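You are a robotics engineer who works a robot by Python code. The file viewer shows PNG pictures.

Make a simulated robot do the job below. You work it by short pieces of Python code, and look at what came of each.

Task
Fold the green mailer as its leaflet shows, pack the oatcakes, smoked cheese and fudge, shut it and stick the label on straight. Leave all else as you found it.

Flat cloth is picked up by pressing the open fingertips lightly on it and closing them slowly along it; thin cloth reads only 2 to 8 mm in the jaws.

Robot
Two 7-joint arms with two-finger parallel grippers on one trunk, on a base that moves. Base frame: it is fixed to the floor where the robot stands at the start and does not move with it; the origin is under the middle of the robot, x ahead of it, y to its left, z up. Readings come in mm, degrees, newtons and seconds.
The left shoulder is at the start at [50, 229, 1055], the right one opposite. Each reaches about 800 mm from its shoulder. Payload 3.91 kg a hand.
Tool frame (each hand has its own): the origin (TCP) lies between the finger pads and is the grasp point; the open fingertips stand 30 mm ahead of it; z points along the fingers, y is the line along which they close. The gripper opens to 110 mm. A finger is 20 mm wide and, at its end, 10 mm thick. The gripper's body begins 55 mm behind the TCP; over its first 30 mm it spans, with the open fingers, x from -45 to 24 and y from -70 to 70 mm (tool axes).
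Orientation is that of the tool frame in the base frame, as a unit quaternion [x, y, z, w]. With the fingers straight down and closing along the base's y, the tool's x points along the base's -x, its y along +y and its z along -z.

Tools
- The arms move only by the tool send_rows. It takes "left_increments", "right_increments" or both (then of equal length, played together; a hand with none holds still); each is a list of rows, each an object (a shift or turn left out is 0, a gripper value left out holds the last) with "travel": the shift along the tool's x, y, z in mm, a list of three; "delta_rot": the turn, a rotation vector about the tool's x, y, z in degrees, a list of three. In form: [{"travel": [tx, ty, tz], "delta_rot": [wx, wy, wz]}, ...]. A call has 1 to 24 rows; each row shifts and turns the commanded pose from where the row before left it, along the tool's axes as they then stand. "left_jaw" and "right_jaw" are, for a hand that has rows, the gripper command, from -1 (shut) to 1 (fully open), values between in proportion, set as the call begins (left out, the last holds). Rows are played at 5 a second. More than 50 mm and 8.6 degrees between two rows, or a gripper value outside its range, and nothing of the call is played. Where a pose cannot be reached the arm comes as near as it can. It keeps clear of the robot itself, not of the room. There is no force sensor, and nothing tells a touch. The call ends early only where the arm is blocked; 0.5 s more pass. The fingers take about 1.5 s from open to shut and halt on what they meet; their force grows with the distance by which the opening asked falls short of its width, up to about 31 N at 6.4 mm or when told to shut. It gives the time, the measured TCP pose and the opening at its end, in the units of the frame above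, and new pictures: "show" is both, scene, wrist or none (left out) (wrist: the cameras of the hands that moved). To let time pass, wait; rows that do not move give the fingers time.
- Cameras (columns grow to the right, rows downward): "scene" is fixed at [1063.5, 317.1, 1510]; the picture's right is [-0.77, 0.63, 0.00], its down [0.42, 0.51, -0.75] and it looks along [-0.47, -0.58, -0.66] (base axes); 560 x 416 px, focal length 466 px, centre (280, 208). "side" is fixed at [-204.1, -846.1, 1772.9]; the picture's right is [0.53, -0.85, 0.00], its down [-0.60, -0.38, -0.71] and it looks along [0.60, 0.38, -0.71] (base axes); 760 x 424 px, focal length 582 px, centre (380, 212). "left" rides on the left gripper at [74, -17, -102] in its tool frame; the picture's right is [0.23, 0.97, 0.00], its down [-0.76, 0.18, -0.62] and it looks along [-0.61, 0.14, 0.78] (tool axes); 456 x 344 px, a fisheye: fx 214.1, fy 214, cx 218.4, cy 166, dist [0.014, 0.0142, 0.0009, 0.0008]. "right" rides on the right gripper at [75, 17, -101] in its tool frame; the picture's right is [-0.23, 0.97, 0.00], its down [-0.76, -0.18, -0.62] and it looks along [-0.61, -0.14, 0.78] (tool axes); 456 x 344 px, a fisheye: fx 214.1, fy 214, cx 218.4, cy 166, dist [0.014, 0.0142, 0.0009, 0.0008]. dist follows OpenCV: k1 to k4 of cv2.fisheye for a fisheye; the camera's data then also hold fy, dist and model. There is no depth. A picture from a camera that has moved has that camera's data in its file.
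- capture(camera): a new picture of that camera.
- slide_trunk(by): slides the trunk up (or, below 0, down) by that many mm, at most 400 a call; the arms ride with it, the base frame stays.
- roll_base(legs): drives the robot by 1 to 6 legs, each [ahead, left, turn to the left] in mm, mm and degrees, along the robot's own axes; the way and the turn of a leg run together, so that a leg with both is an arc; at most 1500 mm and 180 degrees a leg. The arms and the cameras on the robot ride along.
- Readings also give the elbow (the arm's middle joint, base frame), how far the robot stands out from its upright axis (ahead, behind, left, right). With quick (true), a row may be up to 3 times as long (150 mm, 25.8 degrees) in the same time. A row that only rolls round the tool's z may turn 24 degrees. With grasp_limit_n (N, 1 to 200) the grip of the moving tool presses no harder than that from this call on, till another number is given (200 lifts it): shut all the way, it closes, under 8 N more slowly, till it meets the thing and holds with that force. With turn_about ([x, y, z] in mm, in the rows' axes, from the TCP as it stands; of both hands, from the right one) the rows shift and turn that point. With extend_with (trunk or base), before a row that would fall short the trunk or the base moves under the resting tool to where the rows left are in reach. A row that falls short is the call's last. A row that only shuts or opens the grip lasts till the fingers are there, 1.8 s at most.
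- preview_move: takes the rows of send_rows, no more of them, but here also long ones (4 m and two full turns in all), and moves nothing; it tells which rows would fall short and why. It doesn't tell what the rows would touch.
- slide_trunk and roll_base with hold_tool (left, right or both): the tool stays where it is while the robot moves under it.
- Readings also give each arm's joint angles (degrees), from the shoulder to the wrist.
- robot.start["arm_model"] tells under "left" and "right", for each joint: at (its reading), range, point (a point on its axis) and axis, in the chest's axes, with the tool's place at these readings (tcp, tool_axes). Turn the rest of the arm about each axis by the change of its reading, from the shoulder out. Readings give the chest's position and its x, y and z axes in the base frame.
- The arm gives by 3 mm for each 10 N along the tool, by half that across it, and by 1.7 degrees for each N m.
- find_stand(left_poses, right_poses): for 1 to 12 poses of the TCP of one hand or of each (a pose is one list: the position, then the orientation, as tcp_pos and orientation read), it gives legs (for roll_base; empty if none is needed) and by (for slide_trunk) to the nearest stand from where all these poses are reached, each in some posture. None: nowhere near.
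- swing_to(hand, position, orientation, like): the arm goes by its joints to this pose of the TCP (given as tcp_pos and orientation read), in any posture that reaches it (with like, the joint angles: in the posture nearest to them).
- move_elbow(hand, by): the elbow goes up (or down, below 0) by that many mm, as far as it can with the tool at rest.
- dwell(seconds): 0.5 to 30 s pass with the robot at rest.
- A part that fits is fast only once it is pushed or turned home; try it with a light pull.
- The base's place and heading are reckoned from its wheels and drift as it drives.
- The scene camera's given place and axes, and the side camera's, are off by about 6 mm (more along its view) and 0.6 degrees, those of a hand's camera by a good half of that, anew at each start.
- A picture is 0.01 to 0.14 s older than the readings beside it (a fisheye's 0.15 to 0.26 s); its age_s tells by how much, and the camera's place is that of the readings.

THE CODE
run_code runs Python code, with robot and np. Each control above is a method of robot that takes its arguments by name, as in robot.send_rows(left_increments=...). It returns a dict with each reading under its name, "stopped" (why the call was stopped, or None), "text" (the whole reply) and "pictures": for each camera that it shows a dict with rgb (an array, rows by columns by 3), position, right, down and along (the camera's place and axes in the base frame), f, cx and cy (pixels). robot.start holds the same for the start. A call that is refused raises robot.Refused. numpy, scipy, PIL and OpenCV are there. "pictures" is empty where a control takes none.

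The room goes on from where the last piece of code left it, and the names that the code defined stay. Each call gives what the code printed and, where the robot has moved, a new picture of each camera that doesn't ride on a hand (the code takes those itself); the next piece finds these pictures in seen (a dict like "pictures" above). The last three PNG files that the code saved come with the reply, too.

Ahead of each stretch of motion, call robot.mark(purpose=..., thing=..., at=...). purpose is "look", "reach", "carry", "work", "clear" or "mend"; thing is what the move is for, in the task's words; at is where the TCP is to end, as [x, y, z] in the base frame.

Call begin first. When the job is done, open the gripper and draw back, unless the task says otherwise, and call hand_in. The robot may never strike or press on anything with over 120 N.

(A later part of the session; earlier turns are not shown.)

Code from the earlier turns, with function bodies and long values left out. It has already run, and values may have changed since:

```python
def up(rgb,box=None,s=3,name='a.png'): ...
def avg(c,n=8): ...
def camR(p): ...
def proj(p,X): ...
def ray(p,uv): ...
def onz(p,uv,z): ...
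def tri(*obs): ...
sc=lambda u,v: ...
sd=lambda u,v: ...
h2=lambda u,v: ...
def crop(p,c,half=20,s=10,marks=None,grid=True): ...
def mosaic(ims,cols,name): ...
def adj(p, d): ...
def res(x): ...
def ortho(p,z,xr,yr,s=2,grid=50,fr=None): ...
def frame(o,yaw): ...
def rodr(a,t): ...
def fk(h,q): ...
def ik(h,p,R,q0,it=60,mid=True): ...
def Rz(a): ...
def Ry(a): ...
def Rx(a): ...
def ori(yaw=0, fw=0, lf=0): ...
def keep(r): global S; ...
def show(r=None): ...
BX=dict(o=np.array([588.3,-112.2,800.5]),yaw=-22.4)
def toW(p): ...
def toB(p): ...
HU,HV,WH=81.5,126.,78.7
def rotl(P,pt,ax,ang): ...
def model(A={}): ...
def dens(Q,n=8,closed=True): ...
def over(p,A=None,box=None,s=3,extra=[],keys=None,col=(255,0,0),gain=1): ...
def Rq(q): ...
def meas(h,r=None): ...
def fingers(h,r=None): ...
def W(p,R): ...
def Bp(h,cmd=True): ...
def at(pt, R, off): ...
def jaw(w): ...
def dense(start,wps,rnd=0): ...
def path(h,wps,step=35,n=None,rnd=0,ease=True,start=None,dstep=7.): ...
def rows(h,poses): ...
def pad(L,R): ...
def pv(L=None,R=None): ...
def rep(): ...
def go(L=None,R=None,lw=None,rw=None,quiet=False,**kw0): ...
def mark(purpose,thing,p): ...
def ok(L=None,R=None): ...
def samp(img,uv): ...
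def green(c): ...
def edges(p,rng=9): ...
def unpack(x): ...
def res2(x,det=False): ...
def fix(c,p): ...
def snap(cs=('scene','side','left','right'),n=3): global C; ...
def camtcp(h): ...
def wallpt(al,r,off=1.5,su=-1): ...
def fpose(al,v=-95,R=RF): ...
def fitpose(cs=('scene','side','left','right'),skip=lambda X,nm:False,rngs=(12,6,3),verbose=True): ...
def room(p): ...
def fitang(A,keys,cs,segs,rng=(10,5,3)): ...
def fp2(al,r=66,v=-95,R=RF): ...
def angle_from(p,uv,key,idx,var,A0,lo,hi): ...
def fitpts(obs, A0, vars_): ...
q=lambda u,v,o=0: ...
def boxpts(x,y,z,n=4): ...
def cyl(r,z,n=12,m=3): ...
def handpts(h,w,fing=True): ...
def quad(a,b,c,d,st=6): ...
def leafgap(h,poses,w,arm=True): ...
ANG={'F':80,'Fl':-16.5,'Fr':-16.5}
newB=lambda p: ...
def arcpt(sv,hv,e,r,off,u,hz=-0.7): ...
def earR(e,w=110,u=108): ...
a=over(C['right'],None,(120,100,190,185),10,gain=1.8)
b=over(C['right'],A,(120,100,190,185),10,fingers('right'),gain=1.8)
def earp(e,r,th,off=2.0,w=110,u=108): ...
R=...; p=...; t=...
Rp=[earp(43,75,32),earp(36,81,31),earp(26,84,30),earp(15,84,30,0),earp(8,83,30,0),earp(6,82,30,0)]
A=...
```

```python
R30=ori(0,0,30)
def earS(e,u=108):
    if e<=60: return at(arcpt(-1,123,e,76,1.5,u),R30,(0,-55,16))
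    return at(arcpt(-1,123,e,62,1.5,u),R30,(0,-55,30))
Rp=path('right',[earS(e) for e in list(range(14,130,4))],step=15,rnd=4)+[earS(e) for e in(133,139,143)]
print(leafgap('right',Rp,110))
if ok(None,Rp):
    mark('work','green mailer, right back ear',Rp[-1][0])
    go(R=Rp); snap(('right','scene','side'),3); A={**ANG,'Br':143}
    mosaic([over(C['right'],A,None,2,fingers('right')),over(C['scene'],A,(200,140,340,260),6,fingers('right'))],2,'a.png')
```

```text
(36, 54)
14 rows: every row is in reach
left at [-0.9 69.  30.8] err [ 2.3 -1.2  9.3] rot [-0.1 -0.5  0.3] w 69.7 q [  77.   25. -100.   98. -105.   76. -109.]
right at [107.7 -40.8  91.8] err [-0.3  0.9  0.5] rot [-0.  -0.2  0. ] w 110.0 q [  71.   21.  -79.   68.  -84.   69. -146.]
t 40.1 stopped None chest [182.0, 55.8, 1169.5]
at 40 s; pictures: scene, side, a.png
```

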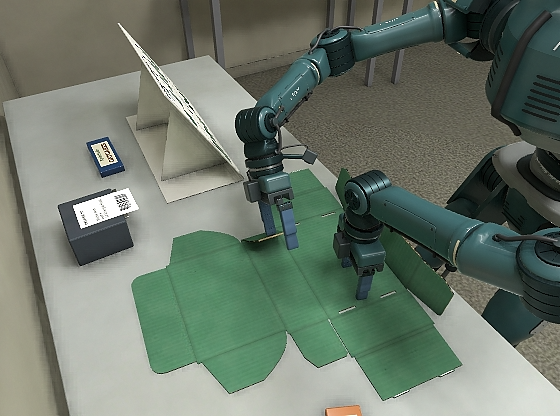

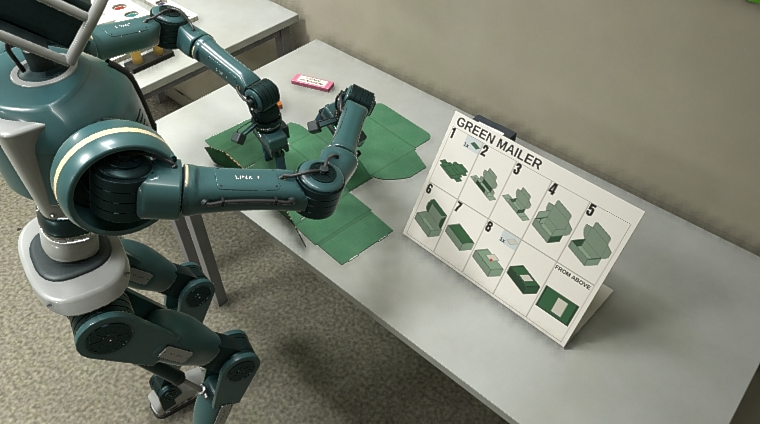

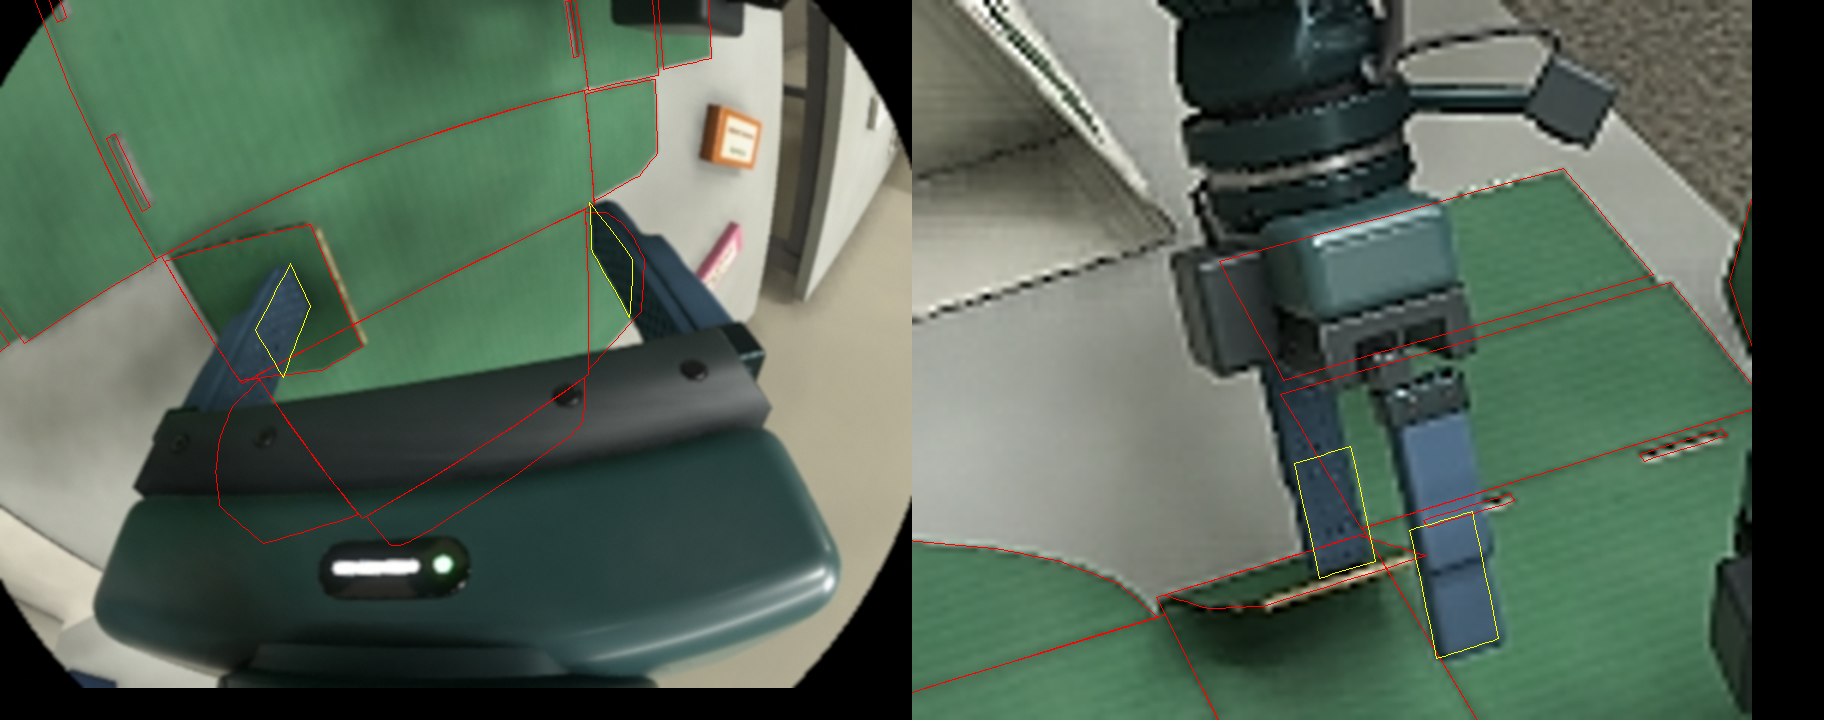

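```python
Rp=path('right',[earS(e) for e in range(140,63,-4)],step=22,rnd=3)
mark('clear','green mailer, right back ear',Rp[-1][0])
go(R=Rp); snap(('right','scene','side'),3); A={**ANG,'Br':80}
mosaic([over(C['right'],A,None,2,fingers('right')),over(C['scene'],A,(200,140,340,260),6,fingers('right'))],2,'a.png')
```

```text
left at [-0.9 69.  30.8] err [ 2.3 -1.2  9.3] rot [-0.1 -0.5  0.3] w 69.7 q [  77.   25. -100.   98. -105.   76. -109.]
right at [ 108.  -119.6  108.8] err [ 0.  -0.7  0.9] rot [ 0.1 -0.1  0. ] w 110.0 q [  72.   30.  -76.   70.  -80.   74. -152.]
t 41.5 stopped None chest [182.0, 55.7, 1169.6]
at 41 s; pictures: scene, side, a.png
```

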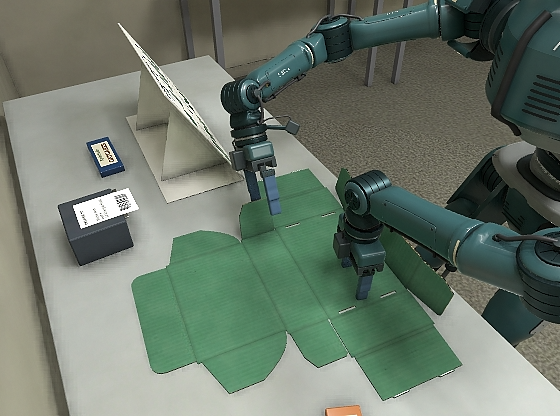

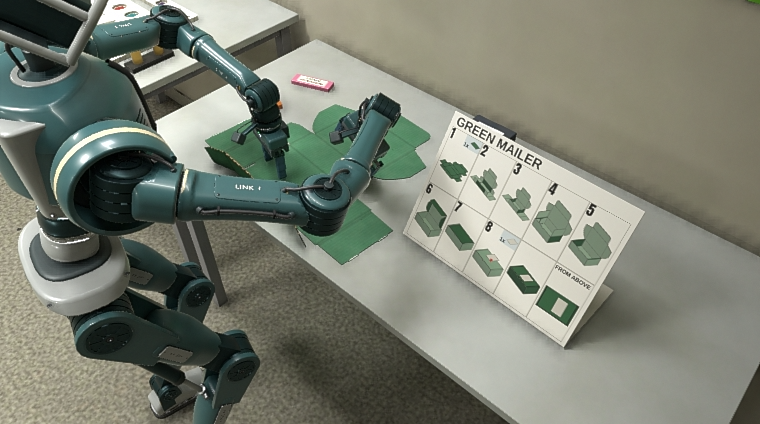

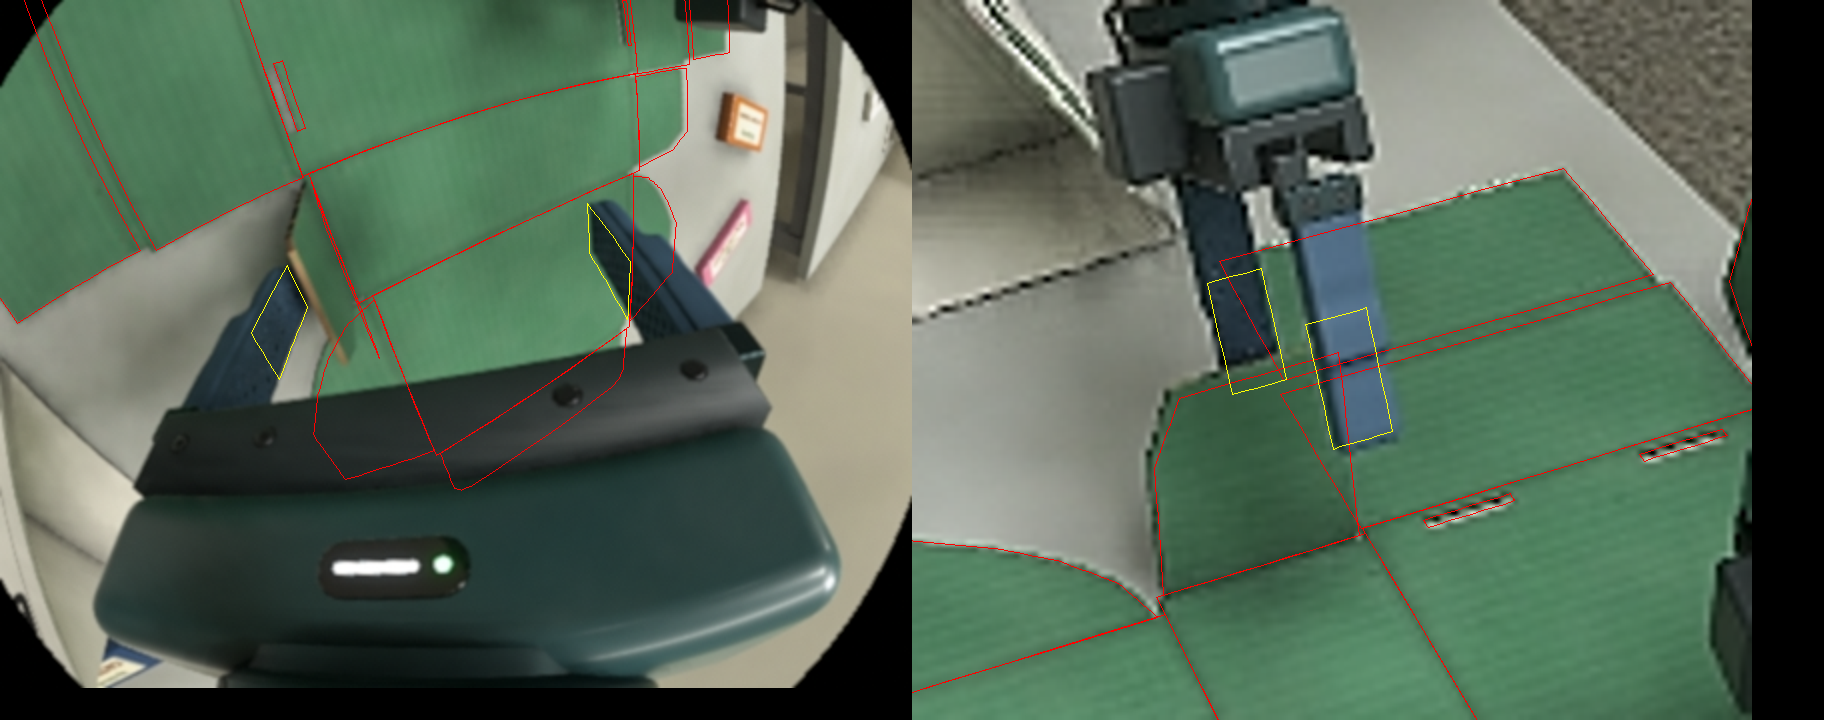

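```python
A=fitpts([(C['right'],np.array([345,360])/2,'Br',2),(C['scene'],np.array([200+(1168-912)/6,140+392/6]),'Br',2)],{**ANG,'Br':75},['Br'])
Rp=path('right',[earS(e) for e in list(range(68,150,4))],step=22,rnd=4)+[earS(e) for e in(153,157)]
mark('work','green mailer, right back ear',Rp[-1][0])
go(R=Rp); snap(('right',),3); a=over(C['right'],{**ANG,'Br':157},None,2,fingers('right'))
Rp=path('right',[earS(e) for e in range(152,70,-4)],step=22,rnd=3)
mark('clear','green mailer, right back ear',Rp[-1][0])
go(R=Rp); snap(('right','scene','side'),3); A={**ANG,'Br':85}
mosaic([a,over(C['right'],A,None,2,fingers('right'))],2,'a.png');over(C['scene'],A,(200,140,340,260),6,fingers('right')).save('b.png')
```

```text
{'Br': 70.0} [ 1.5  4.6 -0.1 -1.6]
left at [-0.9 69.  30.8] err [ 2.3 -1.2  9.3] rot [-0.1 -0.5  0.3] w 69.7 q [  77.   25. -100.   98. -105.   76. -109.]
right at [108.5 -34.6  78.7] err [ 0.5 -0.7  0.3] rot [-0.2 -0.2 -0.2] w 110.0 q [  70.   20.  -79.   66.  -85.   68. -146.]
t 43.4 stopped None chest [182.0, 55.8, 1169.6]
left at [-0.9 69.  30.8] err [ 2.3 -1.2  9.3] rot [-0.1 -0.5  0.3] w 69.7 q [  77.   25. -100.   98. -105.   76. -109.]
right at [ 107.1 -111.2  111.2] err [-0.9 -0.3 -0.1] rot [ 0.1 -0.1  0. ] w 110.0 q [  72.   29.  -75.   70.  -81.   74. -151.]
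t 45.2 stopped None chest [182.0, 55.8, 1169.6]
at 45 s; pictures: scene, side, a.png, b.png
```

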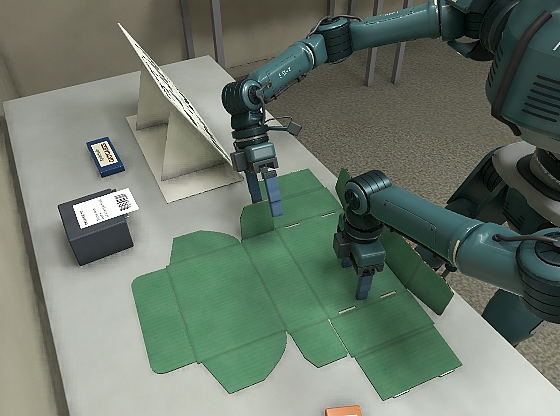

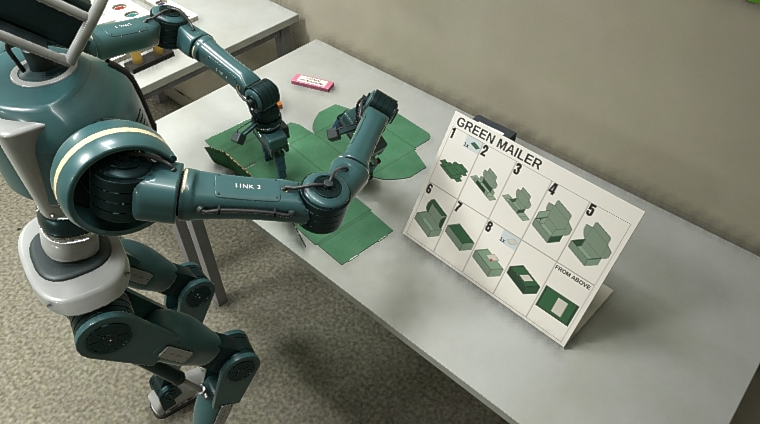

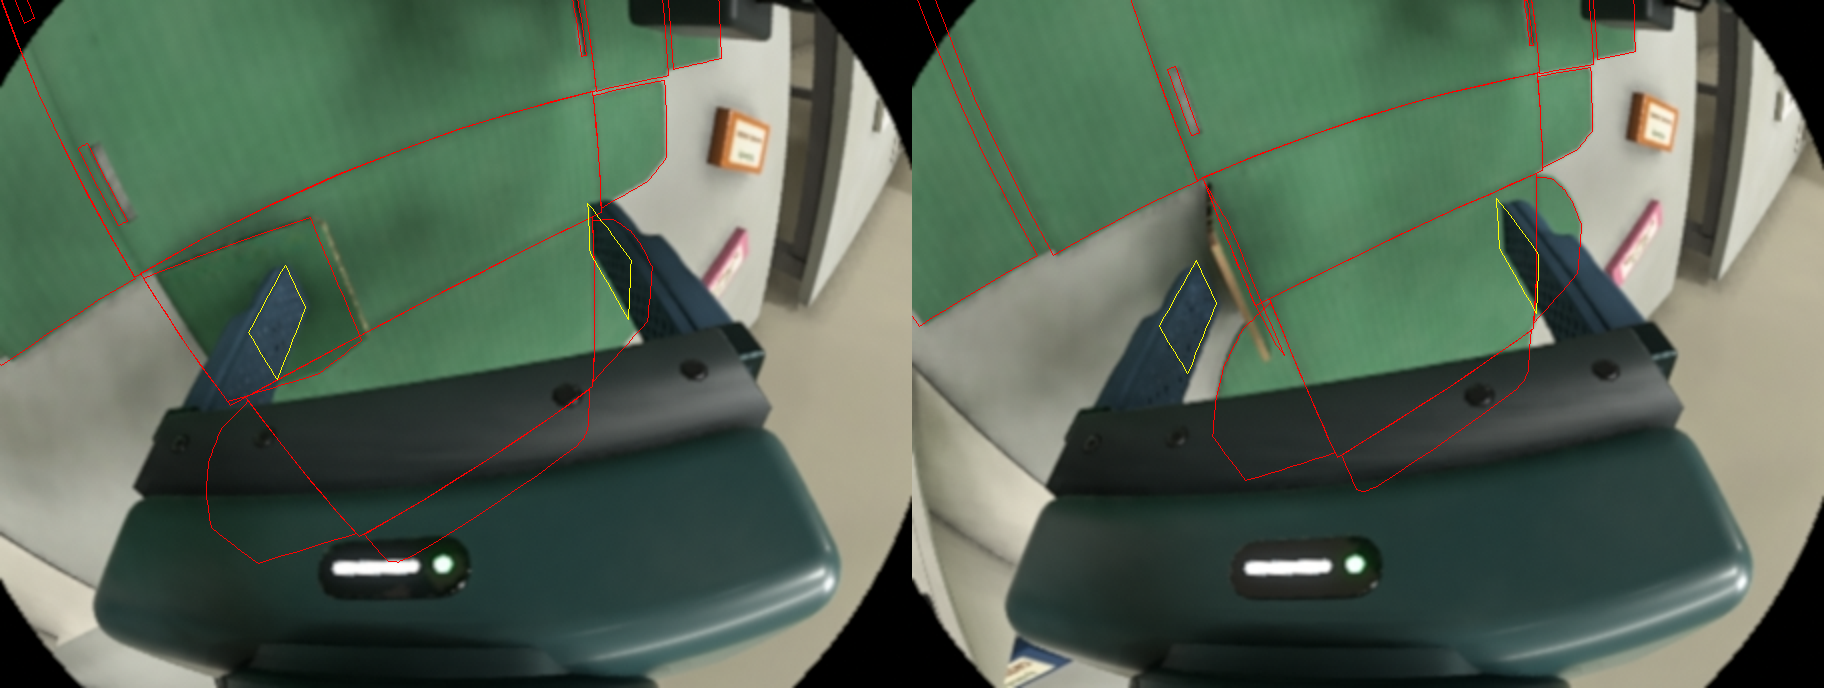

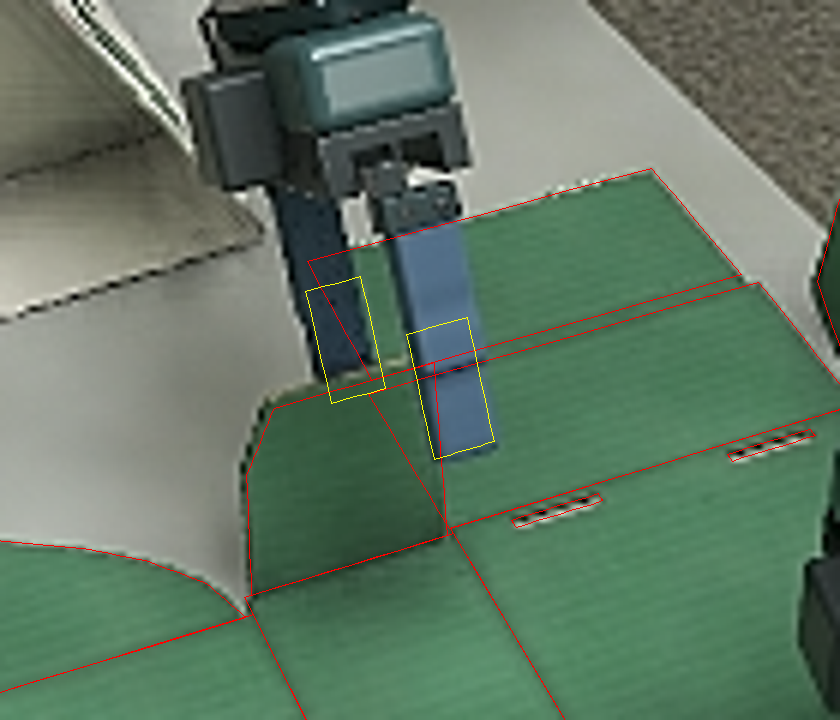

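```python
A=fitpts([(C['right'],np.array([1268-912,358])/2,'Br',2),(C['scene'],np.array([200+268/6,140+404/6]),'Br',2)],{**ANG,'Br':75},['Br']); ANG['Br']=79
def backp(al,dr=0,r=73.5,n=43,v=-131.4):
    a=np.radians(al); r=r+dr
    return at((HU+r*np.cos(a)-n*np.sin(a),v,-0.7+r*np.sin(a)+n*np.cos(a)),ori(0,np.interp(al,[0,30,90],[6,8,16])),(10,0,30))
p0=backp(0,9)
Rp=[((122,-117,112),ori(0,1,26)),((146,-124,110),ori(0,2,20)),((166,-130,104),ori(0,3,14)),((173,-131,96),ori(0,4,8)),((174,-131,88),ori(0,5,3)),(p0[0]+[2,0,4],p0[1]),p0,p0]
print(p0[0],leafgap('right',Rp,60))
full=Rp+[backp(a) for a in range(0,91,10)]
if ok(None,full):
    mark('reach','green mailer, back wall',p0[0]); go(R=Rp,rw=0)
    snap(('right','scene','side'),3)
    mosaic([over(C['right'],ANG,None,2,fingers('right')),over(C['scene'],ANG,(180,140,320,260),6,fingers('right'))],2,'a.png')
```

```text
{'Br': 80.3} [ 0.9  1.8 -0.  -0.9]
[ 170.8 -131.4   73.2] (86, 101)
18 rows: every row is in reach
left at [-0.9 69.  30.8] err [ 2.3 -1.2  9.3] rot [-0.1 -0.5  0.3] w 69.8 q [  77.   25. -100.   98. -105.   76. -109.]
right at [ 169.6 -131.7   74.3] err [-1.2 -0.3  1.1] rot [-0.1 -0.4  0.2] w 0.4 q [  79.   13.  -90.   51. -100.   76. -148.]
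t 46.9 stopped None chest [182.0, 55.8, 1169.6]
at 47 s; pictures: scene, side, a.png
```

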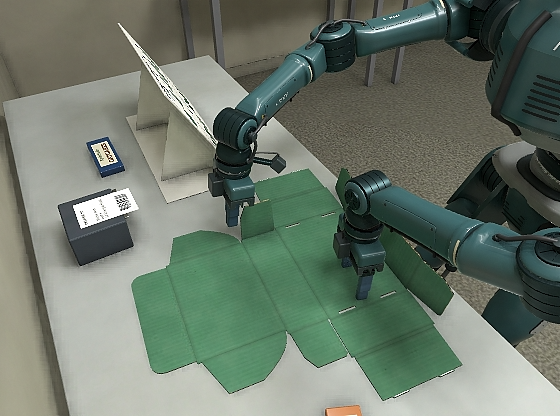

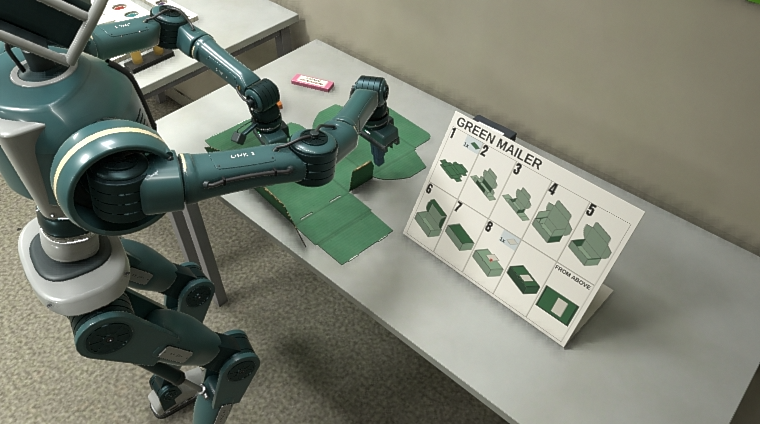

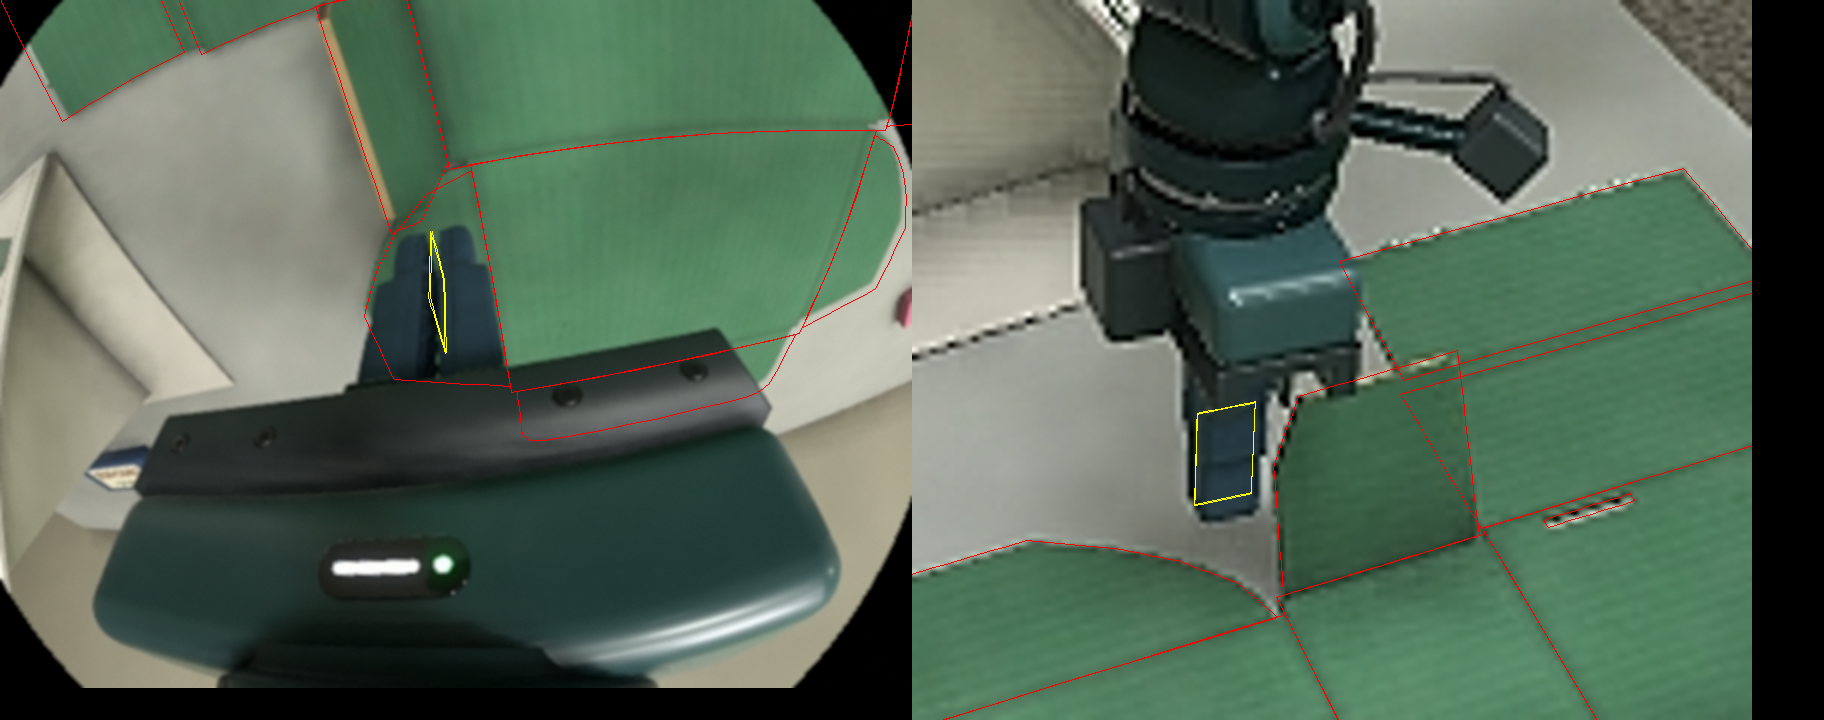

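```python
Rp=[backp(0,4),backp(0,0),backp(2,-1.5)]+[backp(a,-1.5) for a in(6,11,17,23,29,35,41,45)]
mark('work','green mailer, back wall',backp(90)[0]); go(R=Rp)
snap(('right','scene','side'),3); A={**ANG,'B':45,'lid':-15}
mosaic([over(C['right'],A,None,2,fingers('right')),over(C['scene'],A,(140,120,360,340),3.2,fingers('right'))],2,'a.png')
```

```text
left at [-2.9 67.2 30.6] err [ 0.3 -3.   9.1] rot [ 0.  -0.3 -0.4] w 69.8 q [  77.   25. -100.   98. -104.   76. -109.]
right at [ 105.3 -130.5  112.5] err [-1.4  0.9  0.6] rot [-0.  -0.2  0.2] w 0.4 q [  83.   27.  -92.   82. -103.   77. -130.]
t 49.7 stopped None chest [182.1, 55.5, 1168.6]
at 50 s; pictures: scene, side, a.png
```

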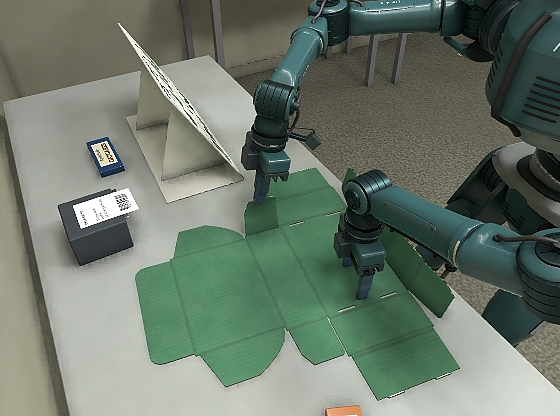

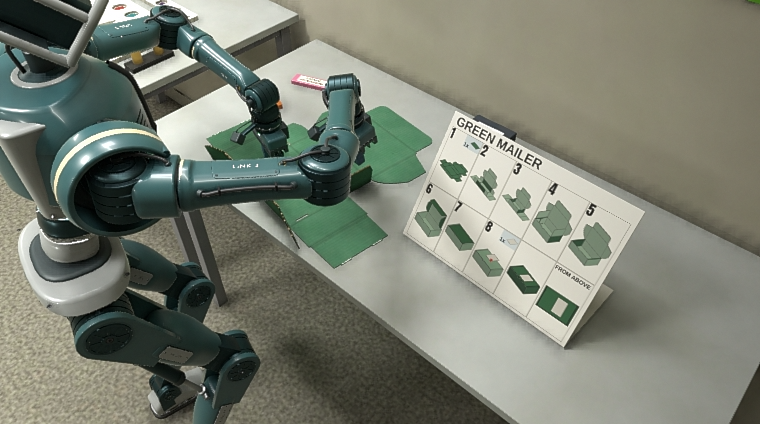

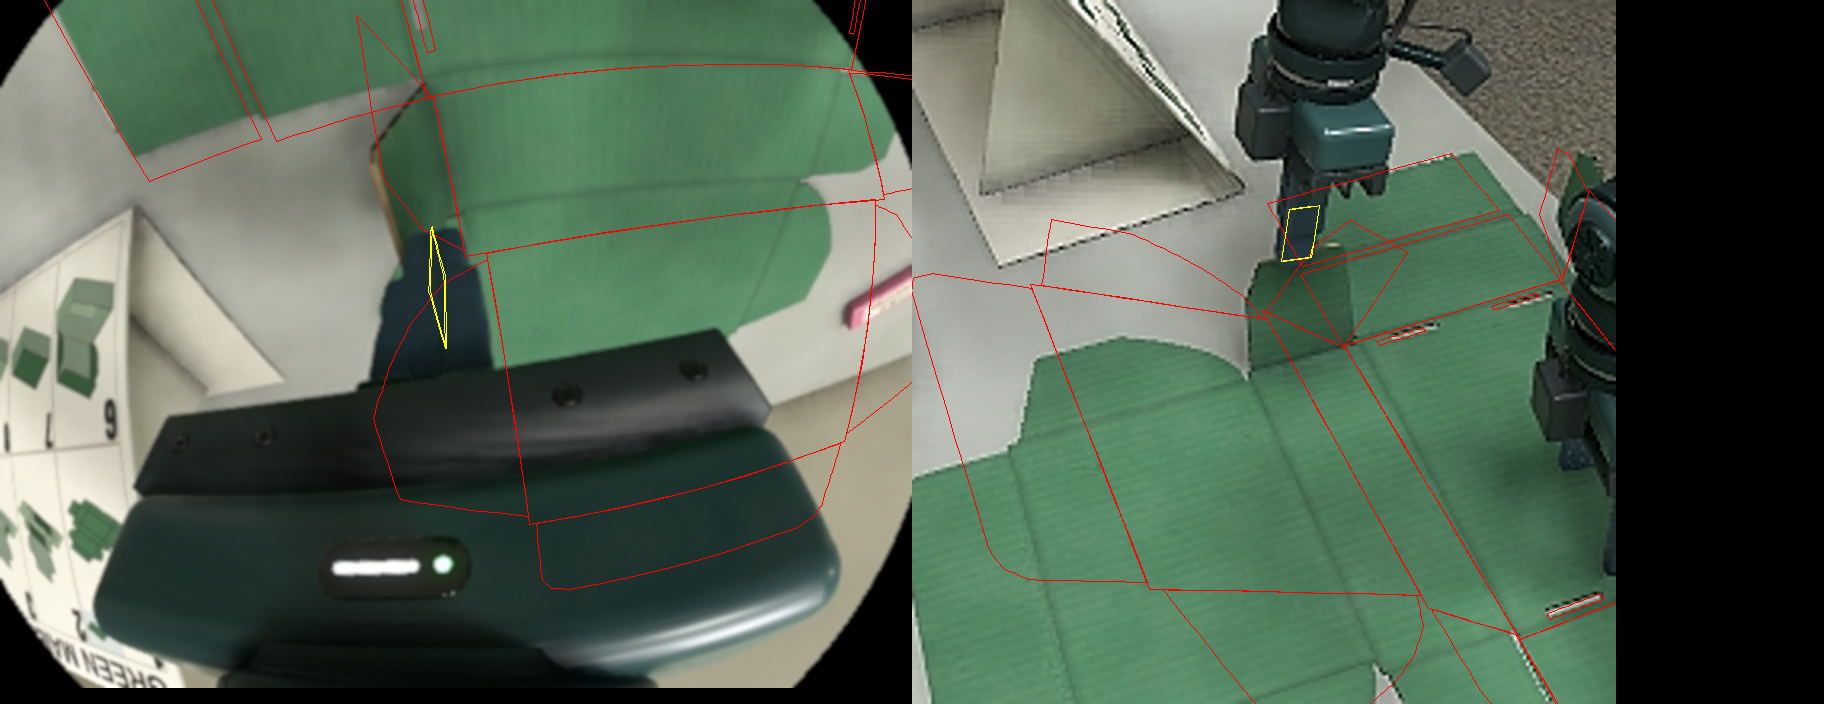

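```python
snap(n=4)
pv_=toW([0,69,0]); BX['o']=pv_+Rz(-3)@(BX['o']-pv_); BX['yaw']-=3
fitpose(skip=lambda X,nm:X[0]<-82 or (nm in('ear','earT') and X[1]<0)); rep()
F=fingers('right')
mosaic([over(C['right'],ANG,None,2,F),over(C['scene'],ANG,(200,140,340,260),6,F)],2,'a.png')
over(C['side'],ANG,(280,100,440,240),6,F).save('b.png')
```

```text
pose [581.9 -99.1 -17.7] [77, 60, 10, 15] 0.11
left at [-0.2 67.4 30.6] err [ 0.4 -3.   9.1] rot [ 0.  -0.3 -0.4] w 69.8 q [  77.   25. -100.   98. -104.   76. -109.]
right at [ 116.5 -125.4  112.5] err [-1.4  0.9  0.6] rot [-0.  -0.2  0.2] w 0.4 q [  83.   27.  -92.   82. -103.   77. -130.]
t 49.7 stopped None chest [182.1, 55.5, 1168.6]
at 50 s; pictures: a.png, b.png
```

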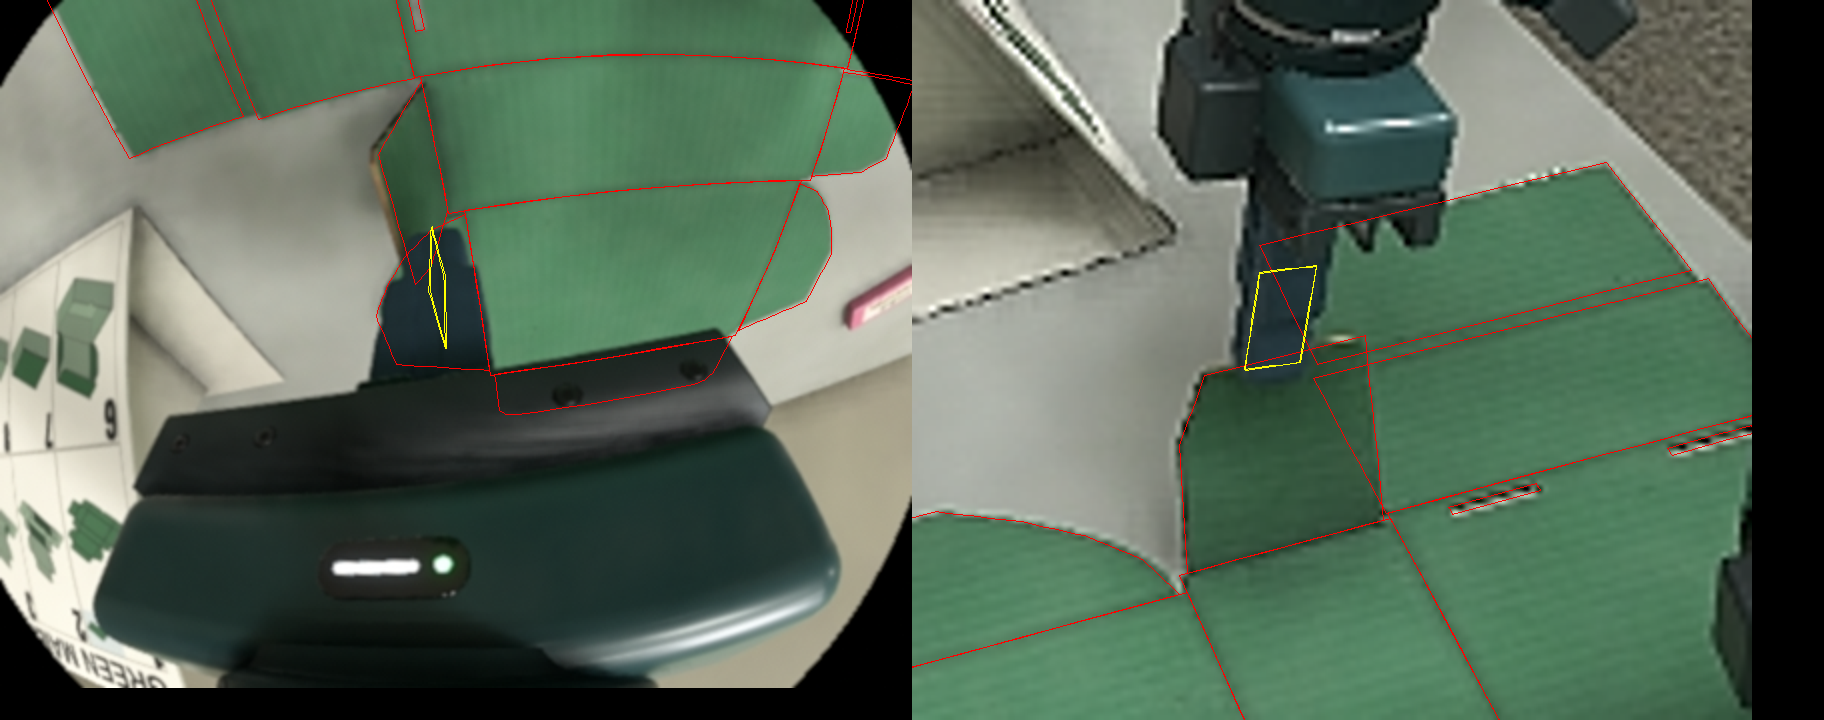

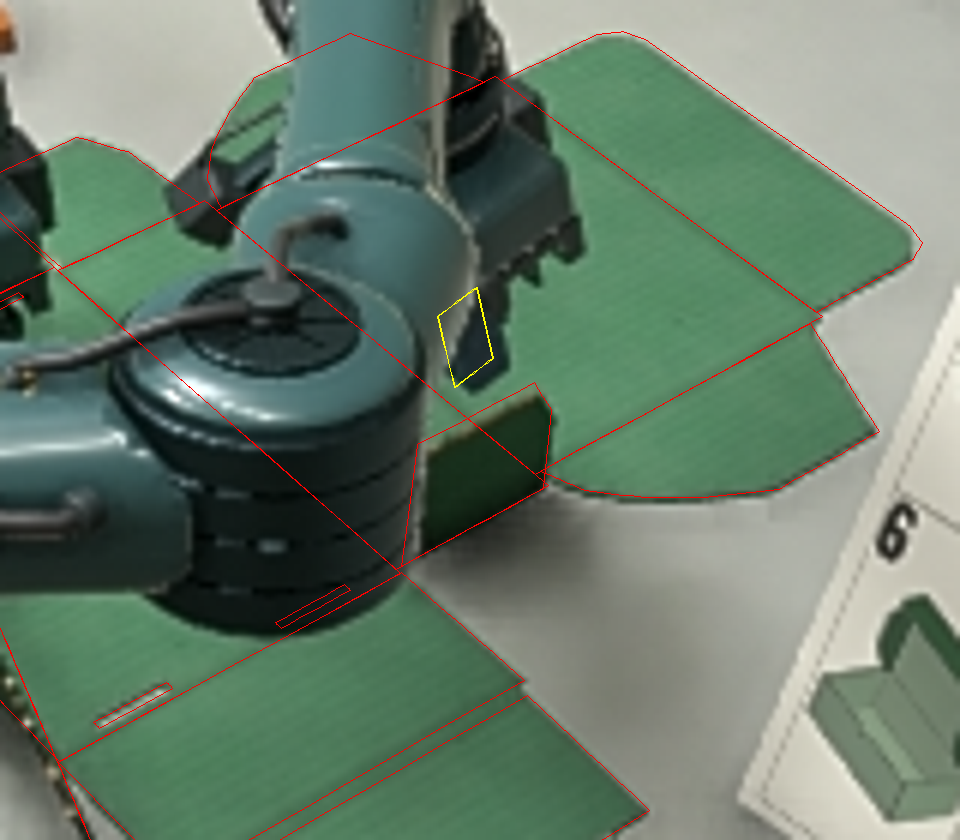

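```python
ANG['Br']=77.5
def backp(al,dr=0):
    a=np.radians(al); n=np.interp(al,[0,90],[36,46]); r=76.3-n*0.067+dr; v=-123-n*0.21
    return at((HU+r*np.cos(a)-n*np.sin(a),v,-0.7+r*np.sin(a)+n*np.cos(a)),ori(0,np.interp(al,[0,30,90],[3,6,16])),(10,0,30))
pL,RL=Bp('left'); pR,RR=Bp('right')
Lp=[(np.r_[pL[:2],32],RL),(np.r_[pL[:2],42],RL)]+path('left',[((-22,12,44),ori())],start=(np.r_[pL[:2],42],RL),n=4)+[((-22,12,z),ori()) for z in(36,29,23,19.5)]
p0=backp(0,7)
Rp=path('right',[((160,-130,116),ori(0,5)),((174,-130.5,104),ori(0,4)),(p0[0]+[1,0,8],p0[1]),p0],n=10,rnd=8)
if ok(Lp,Rp):
    mark('mend','green mailer, back wall',p0[0])
    go(Lp[:2],Rp[:2],quiet=True); go(Lp[2:],Rp[2:],lw=110)
    snap(); fitpose(skip=lambda X,nm:X[0]<-82 or (nm in('ear','earT') and X[1]<0),rngs=(6,3))
    mosaic([over(C['right'],ANG,None,2,fingers('right')),over(C['scene'],ANG,(180,140,320,260),6,fingers('right'))],2,'a.png')
```

```text
10 rows: every row is in reach
left at [-21.   10.6  30.7] err [ 1.  -1.4 11.2] rot [-0.1 -0.4  0.1] w 109.6 q [  76.   16.  -99.   95. -105.   78.  -95.]
right at [ 169.7 -130.3   67.4] err [-1.1  0.2  1.6] rot [ 0.  -0.   0.1] w 0.4 q [  79.   14.  -92.   51.  -97.   78. -146.]
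t 52.4 stopped None chest [181.6, 56.7, 1167.4]
pose [582.  -98.9 -17.7] [80, 59, 9, 12] 0.1
at 52 s; pictures: scene, side, a.png
```

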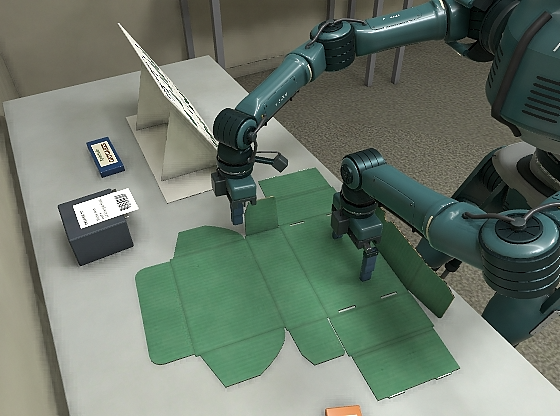

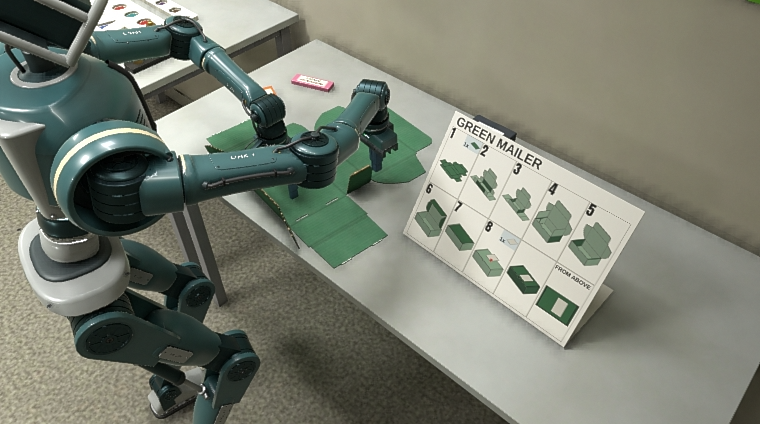

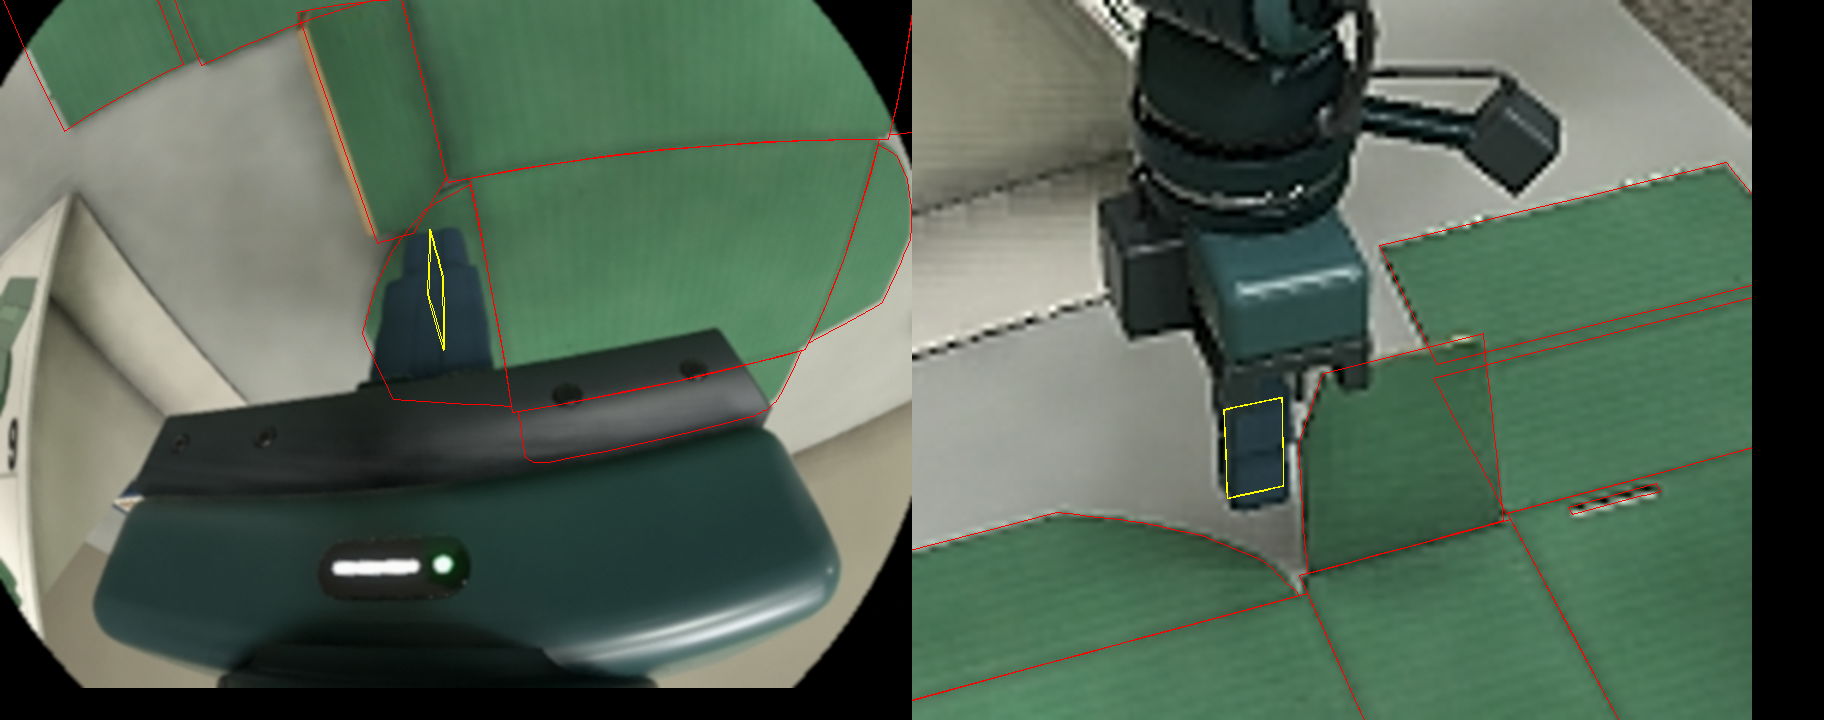

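```python
Rp=[backp(0,3),backp(0,0),backp(2,-1)]+[backp(a,-1) for a in(6,11,17,22)]
mark('work','green mailer, back wall',backp(90)[0]); go(R=Rp)
snap(('right','scene','side'),3); A={**ANG,'B':22,'lid':-20}
mosaic([over(C['right'],A,None,2,fingers('right')),over(C['scene'],A,(140,120,360,340),3.2,fingers('right'))],2,'a.png')
```

```text
left at [-21.3  10.2  30.7] err [ 0.8 -1.5 11.2] rot [ 0.  -0.2 -0.1] w 109.7 q [  76.   16.  -99.   95. -105.   78.  -95.]
right at [ 144.5 -131.5   96.4] err [ 2.7 -0.4  3.4] rot [ 0.1 -0.8 -0.2] w 0.4 q [  82.   22.  -92.   68.  -99.   78. -136.]
t 54.3 stopped None chest [181.8, 56.7, 1167.2]
at 54 s; pictures: scene, side, a.png
```

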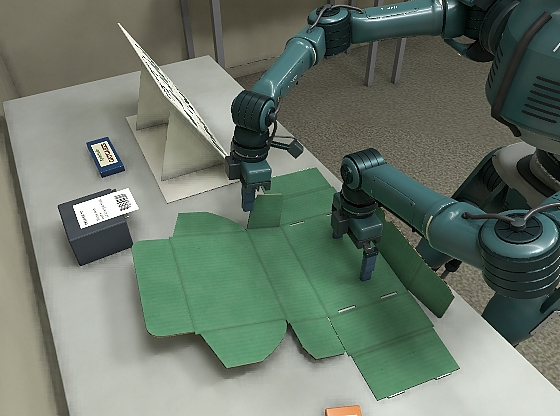

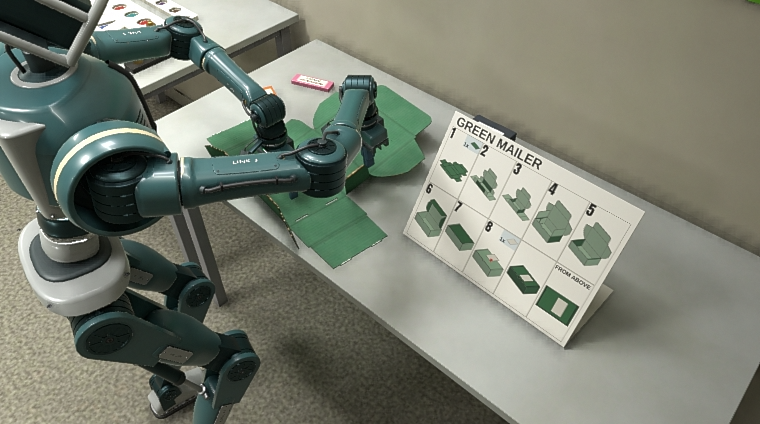

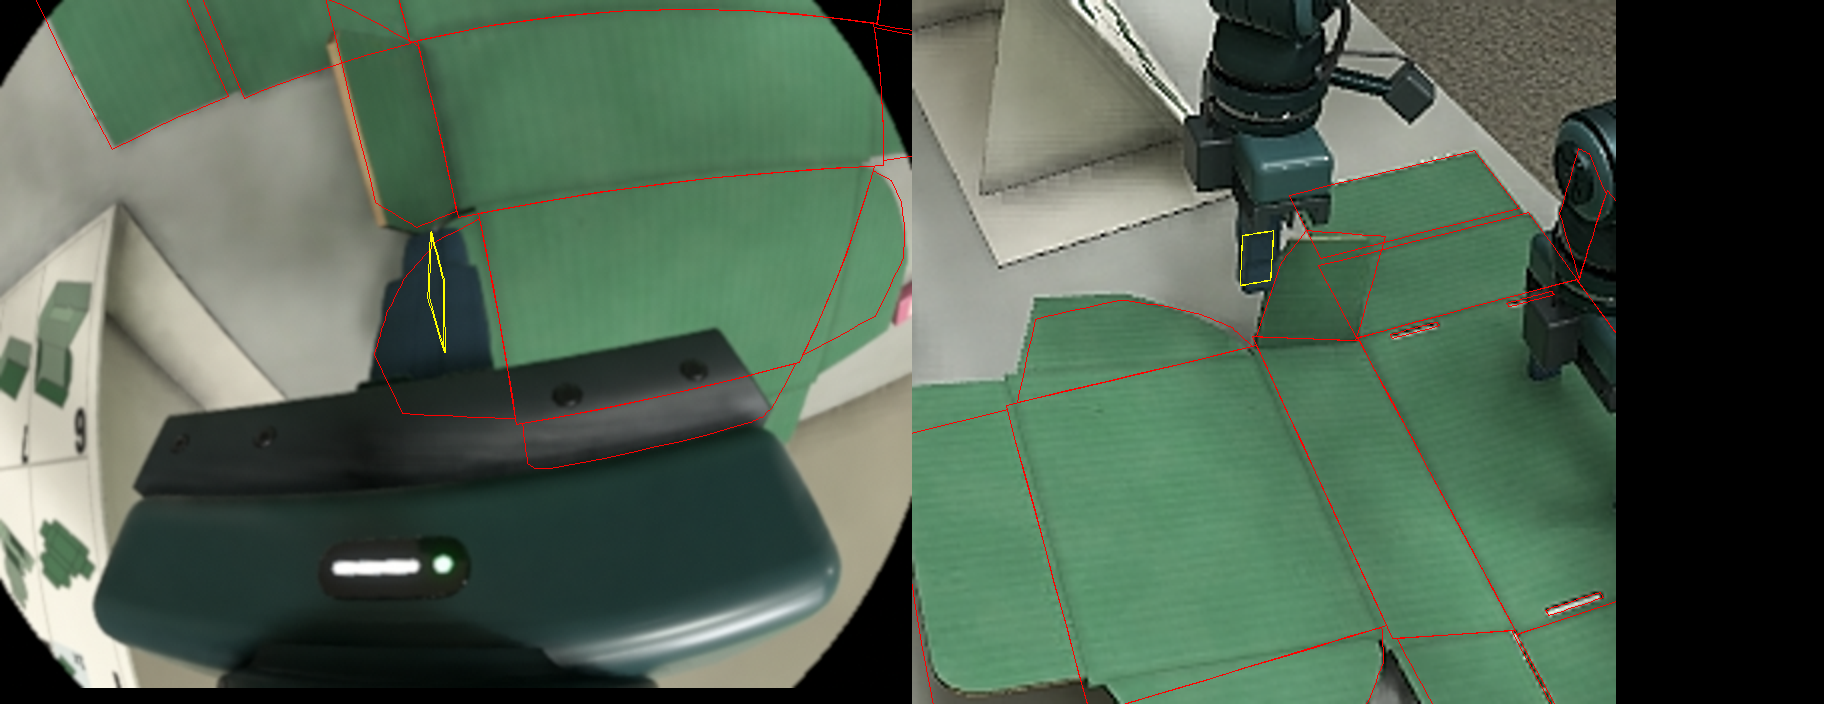

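```python
p,R=Bp('right',False); t=p+R@[10,0,30]; Rc=np.hypot(t[0]-HU,t[2]+.7); ph=np.degrees(np.arctan2(t[2]+.7,t[0]-HU)); print(t,Rc,ph)
p,R=Bp('right'); tc=p+R@[10,0,30]; print(tc,np.hypot(tc[0]-HU,tc[2]+.7),np.degrees(np.arctan2(tc[2]+.7,tc[0]-HU)))
def backq(ph,Rc,v=-131.5):
    a=np.radians(ph); return at((HU+Rc*np.cos(a),v,-0.7+Rc*np.sin(a)),ori(0,np.interp(ph,[48,60,120],[5,6,16])),(10,0,30))
Rp=[backq(a,r) for a,r in[(53,84),(58,85),(64,85.5),(70,85.5),(76,85.5),(82,85.5),(87,85.5),(90,85.5)]]
go(R=Rp)
snap(('right','scene','side'),3); A={**ANG,'B':58,'lid':-5}
mosaic([over(C['right'],A,None,2,fingers('right')),over(C['scene'],A,(140,100,360,340),3,fingers('right'))],2,'a.png')
```

```text
[ 137.7 -131.4   65.5] 86.81602864347467 49.690031316555064
[ 134.5 -131.1   62.2] 82.26048751660268 49.86242075765991
left at [-21.3  10.1  30.7] err [ 0.8 -1.6 11.2] rot [ 0.  -0.2 -0.1] w 109.7 q [  76.   16.  -99.   95. -105.   78.  -95.]
right at [  85.1 -131.6  119.6] err [-0.5 -0.1  3.4] rot [ 0.3 -0.6 -0. ] w 0.4 q [  84.   32.  -92.   92. -105.   78. -121.]
t 56.2 stopped None chest [181.6, 56.8, 1167.2]
at 56 s; pictures: scene, side, a.png
```

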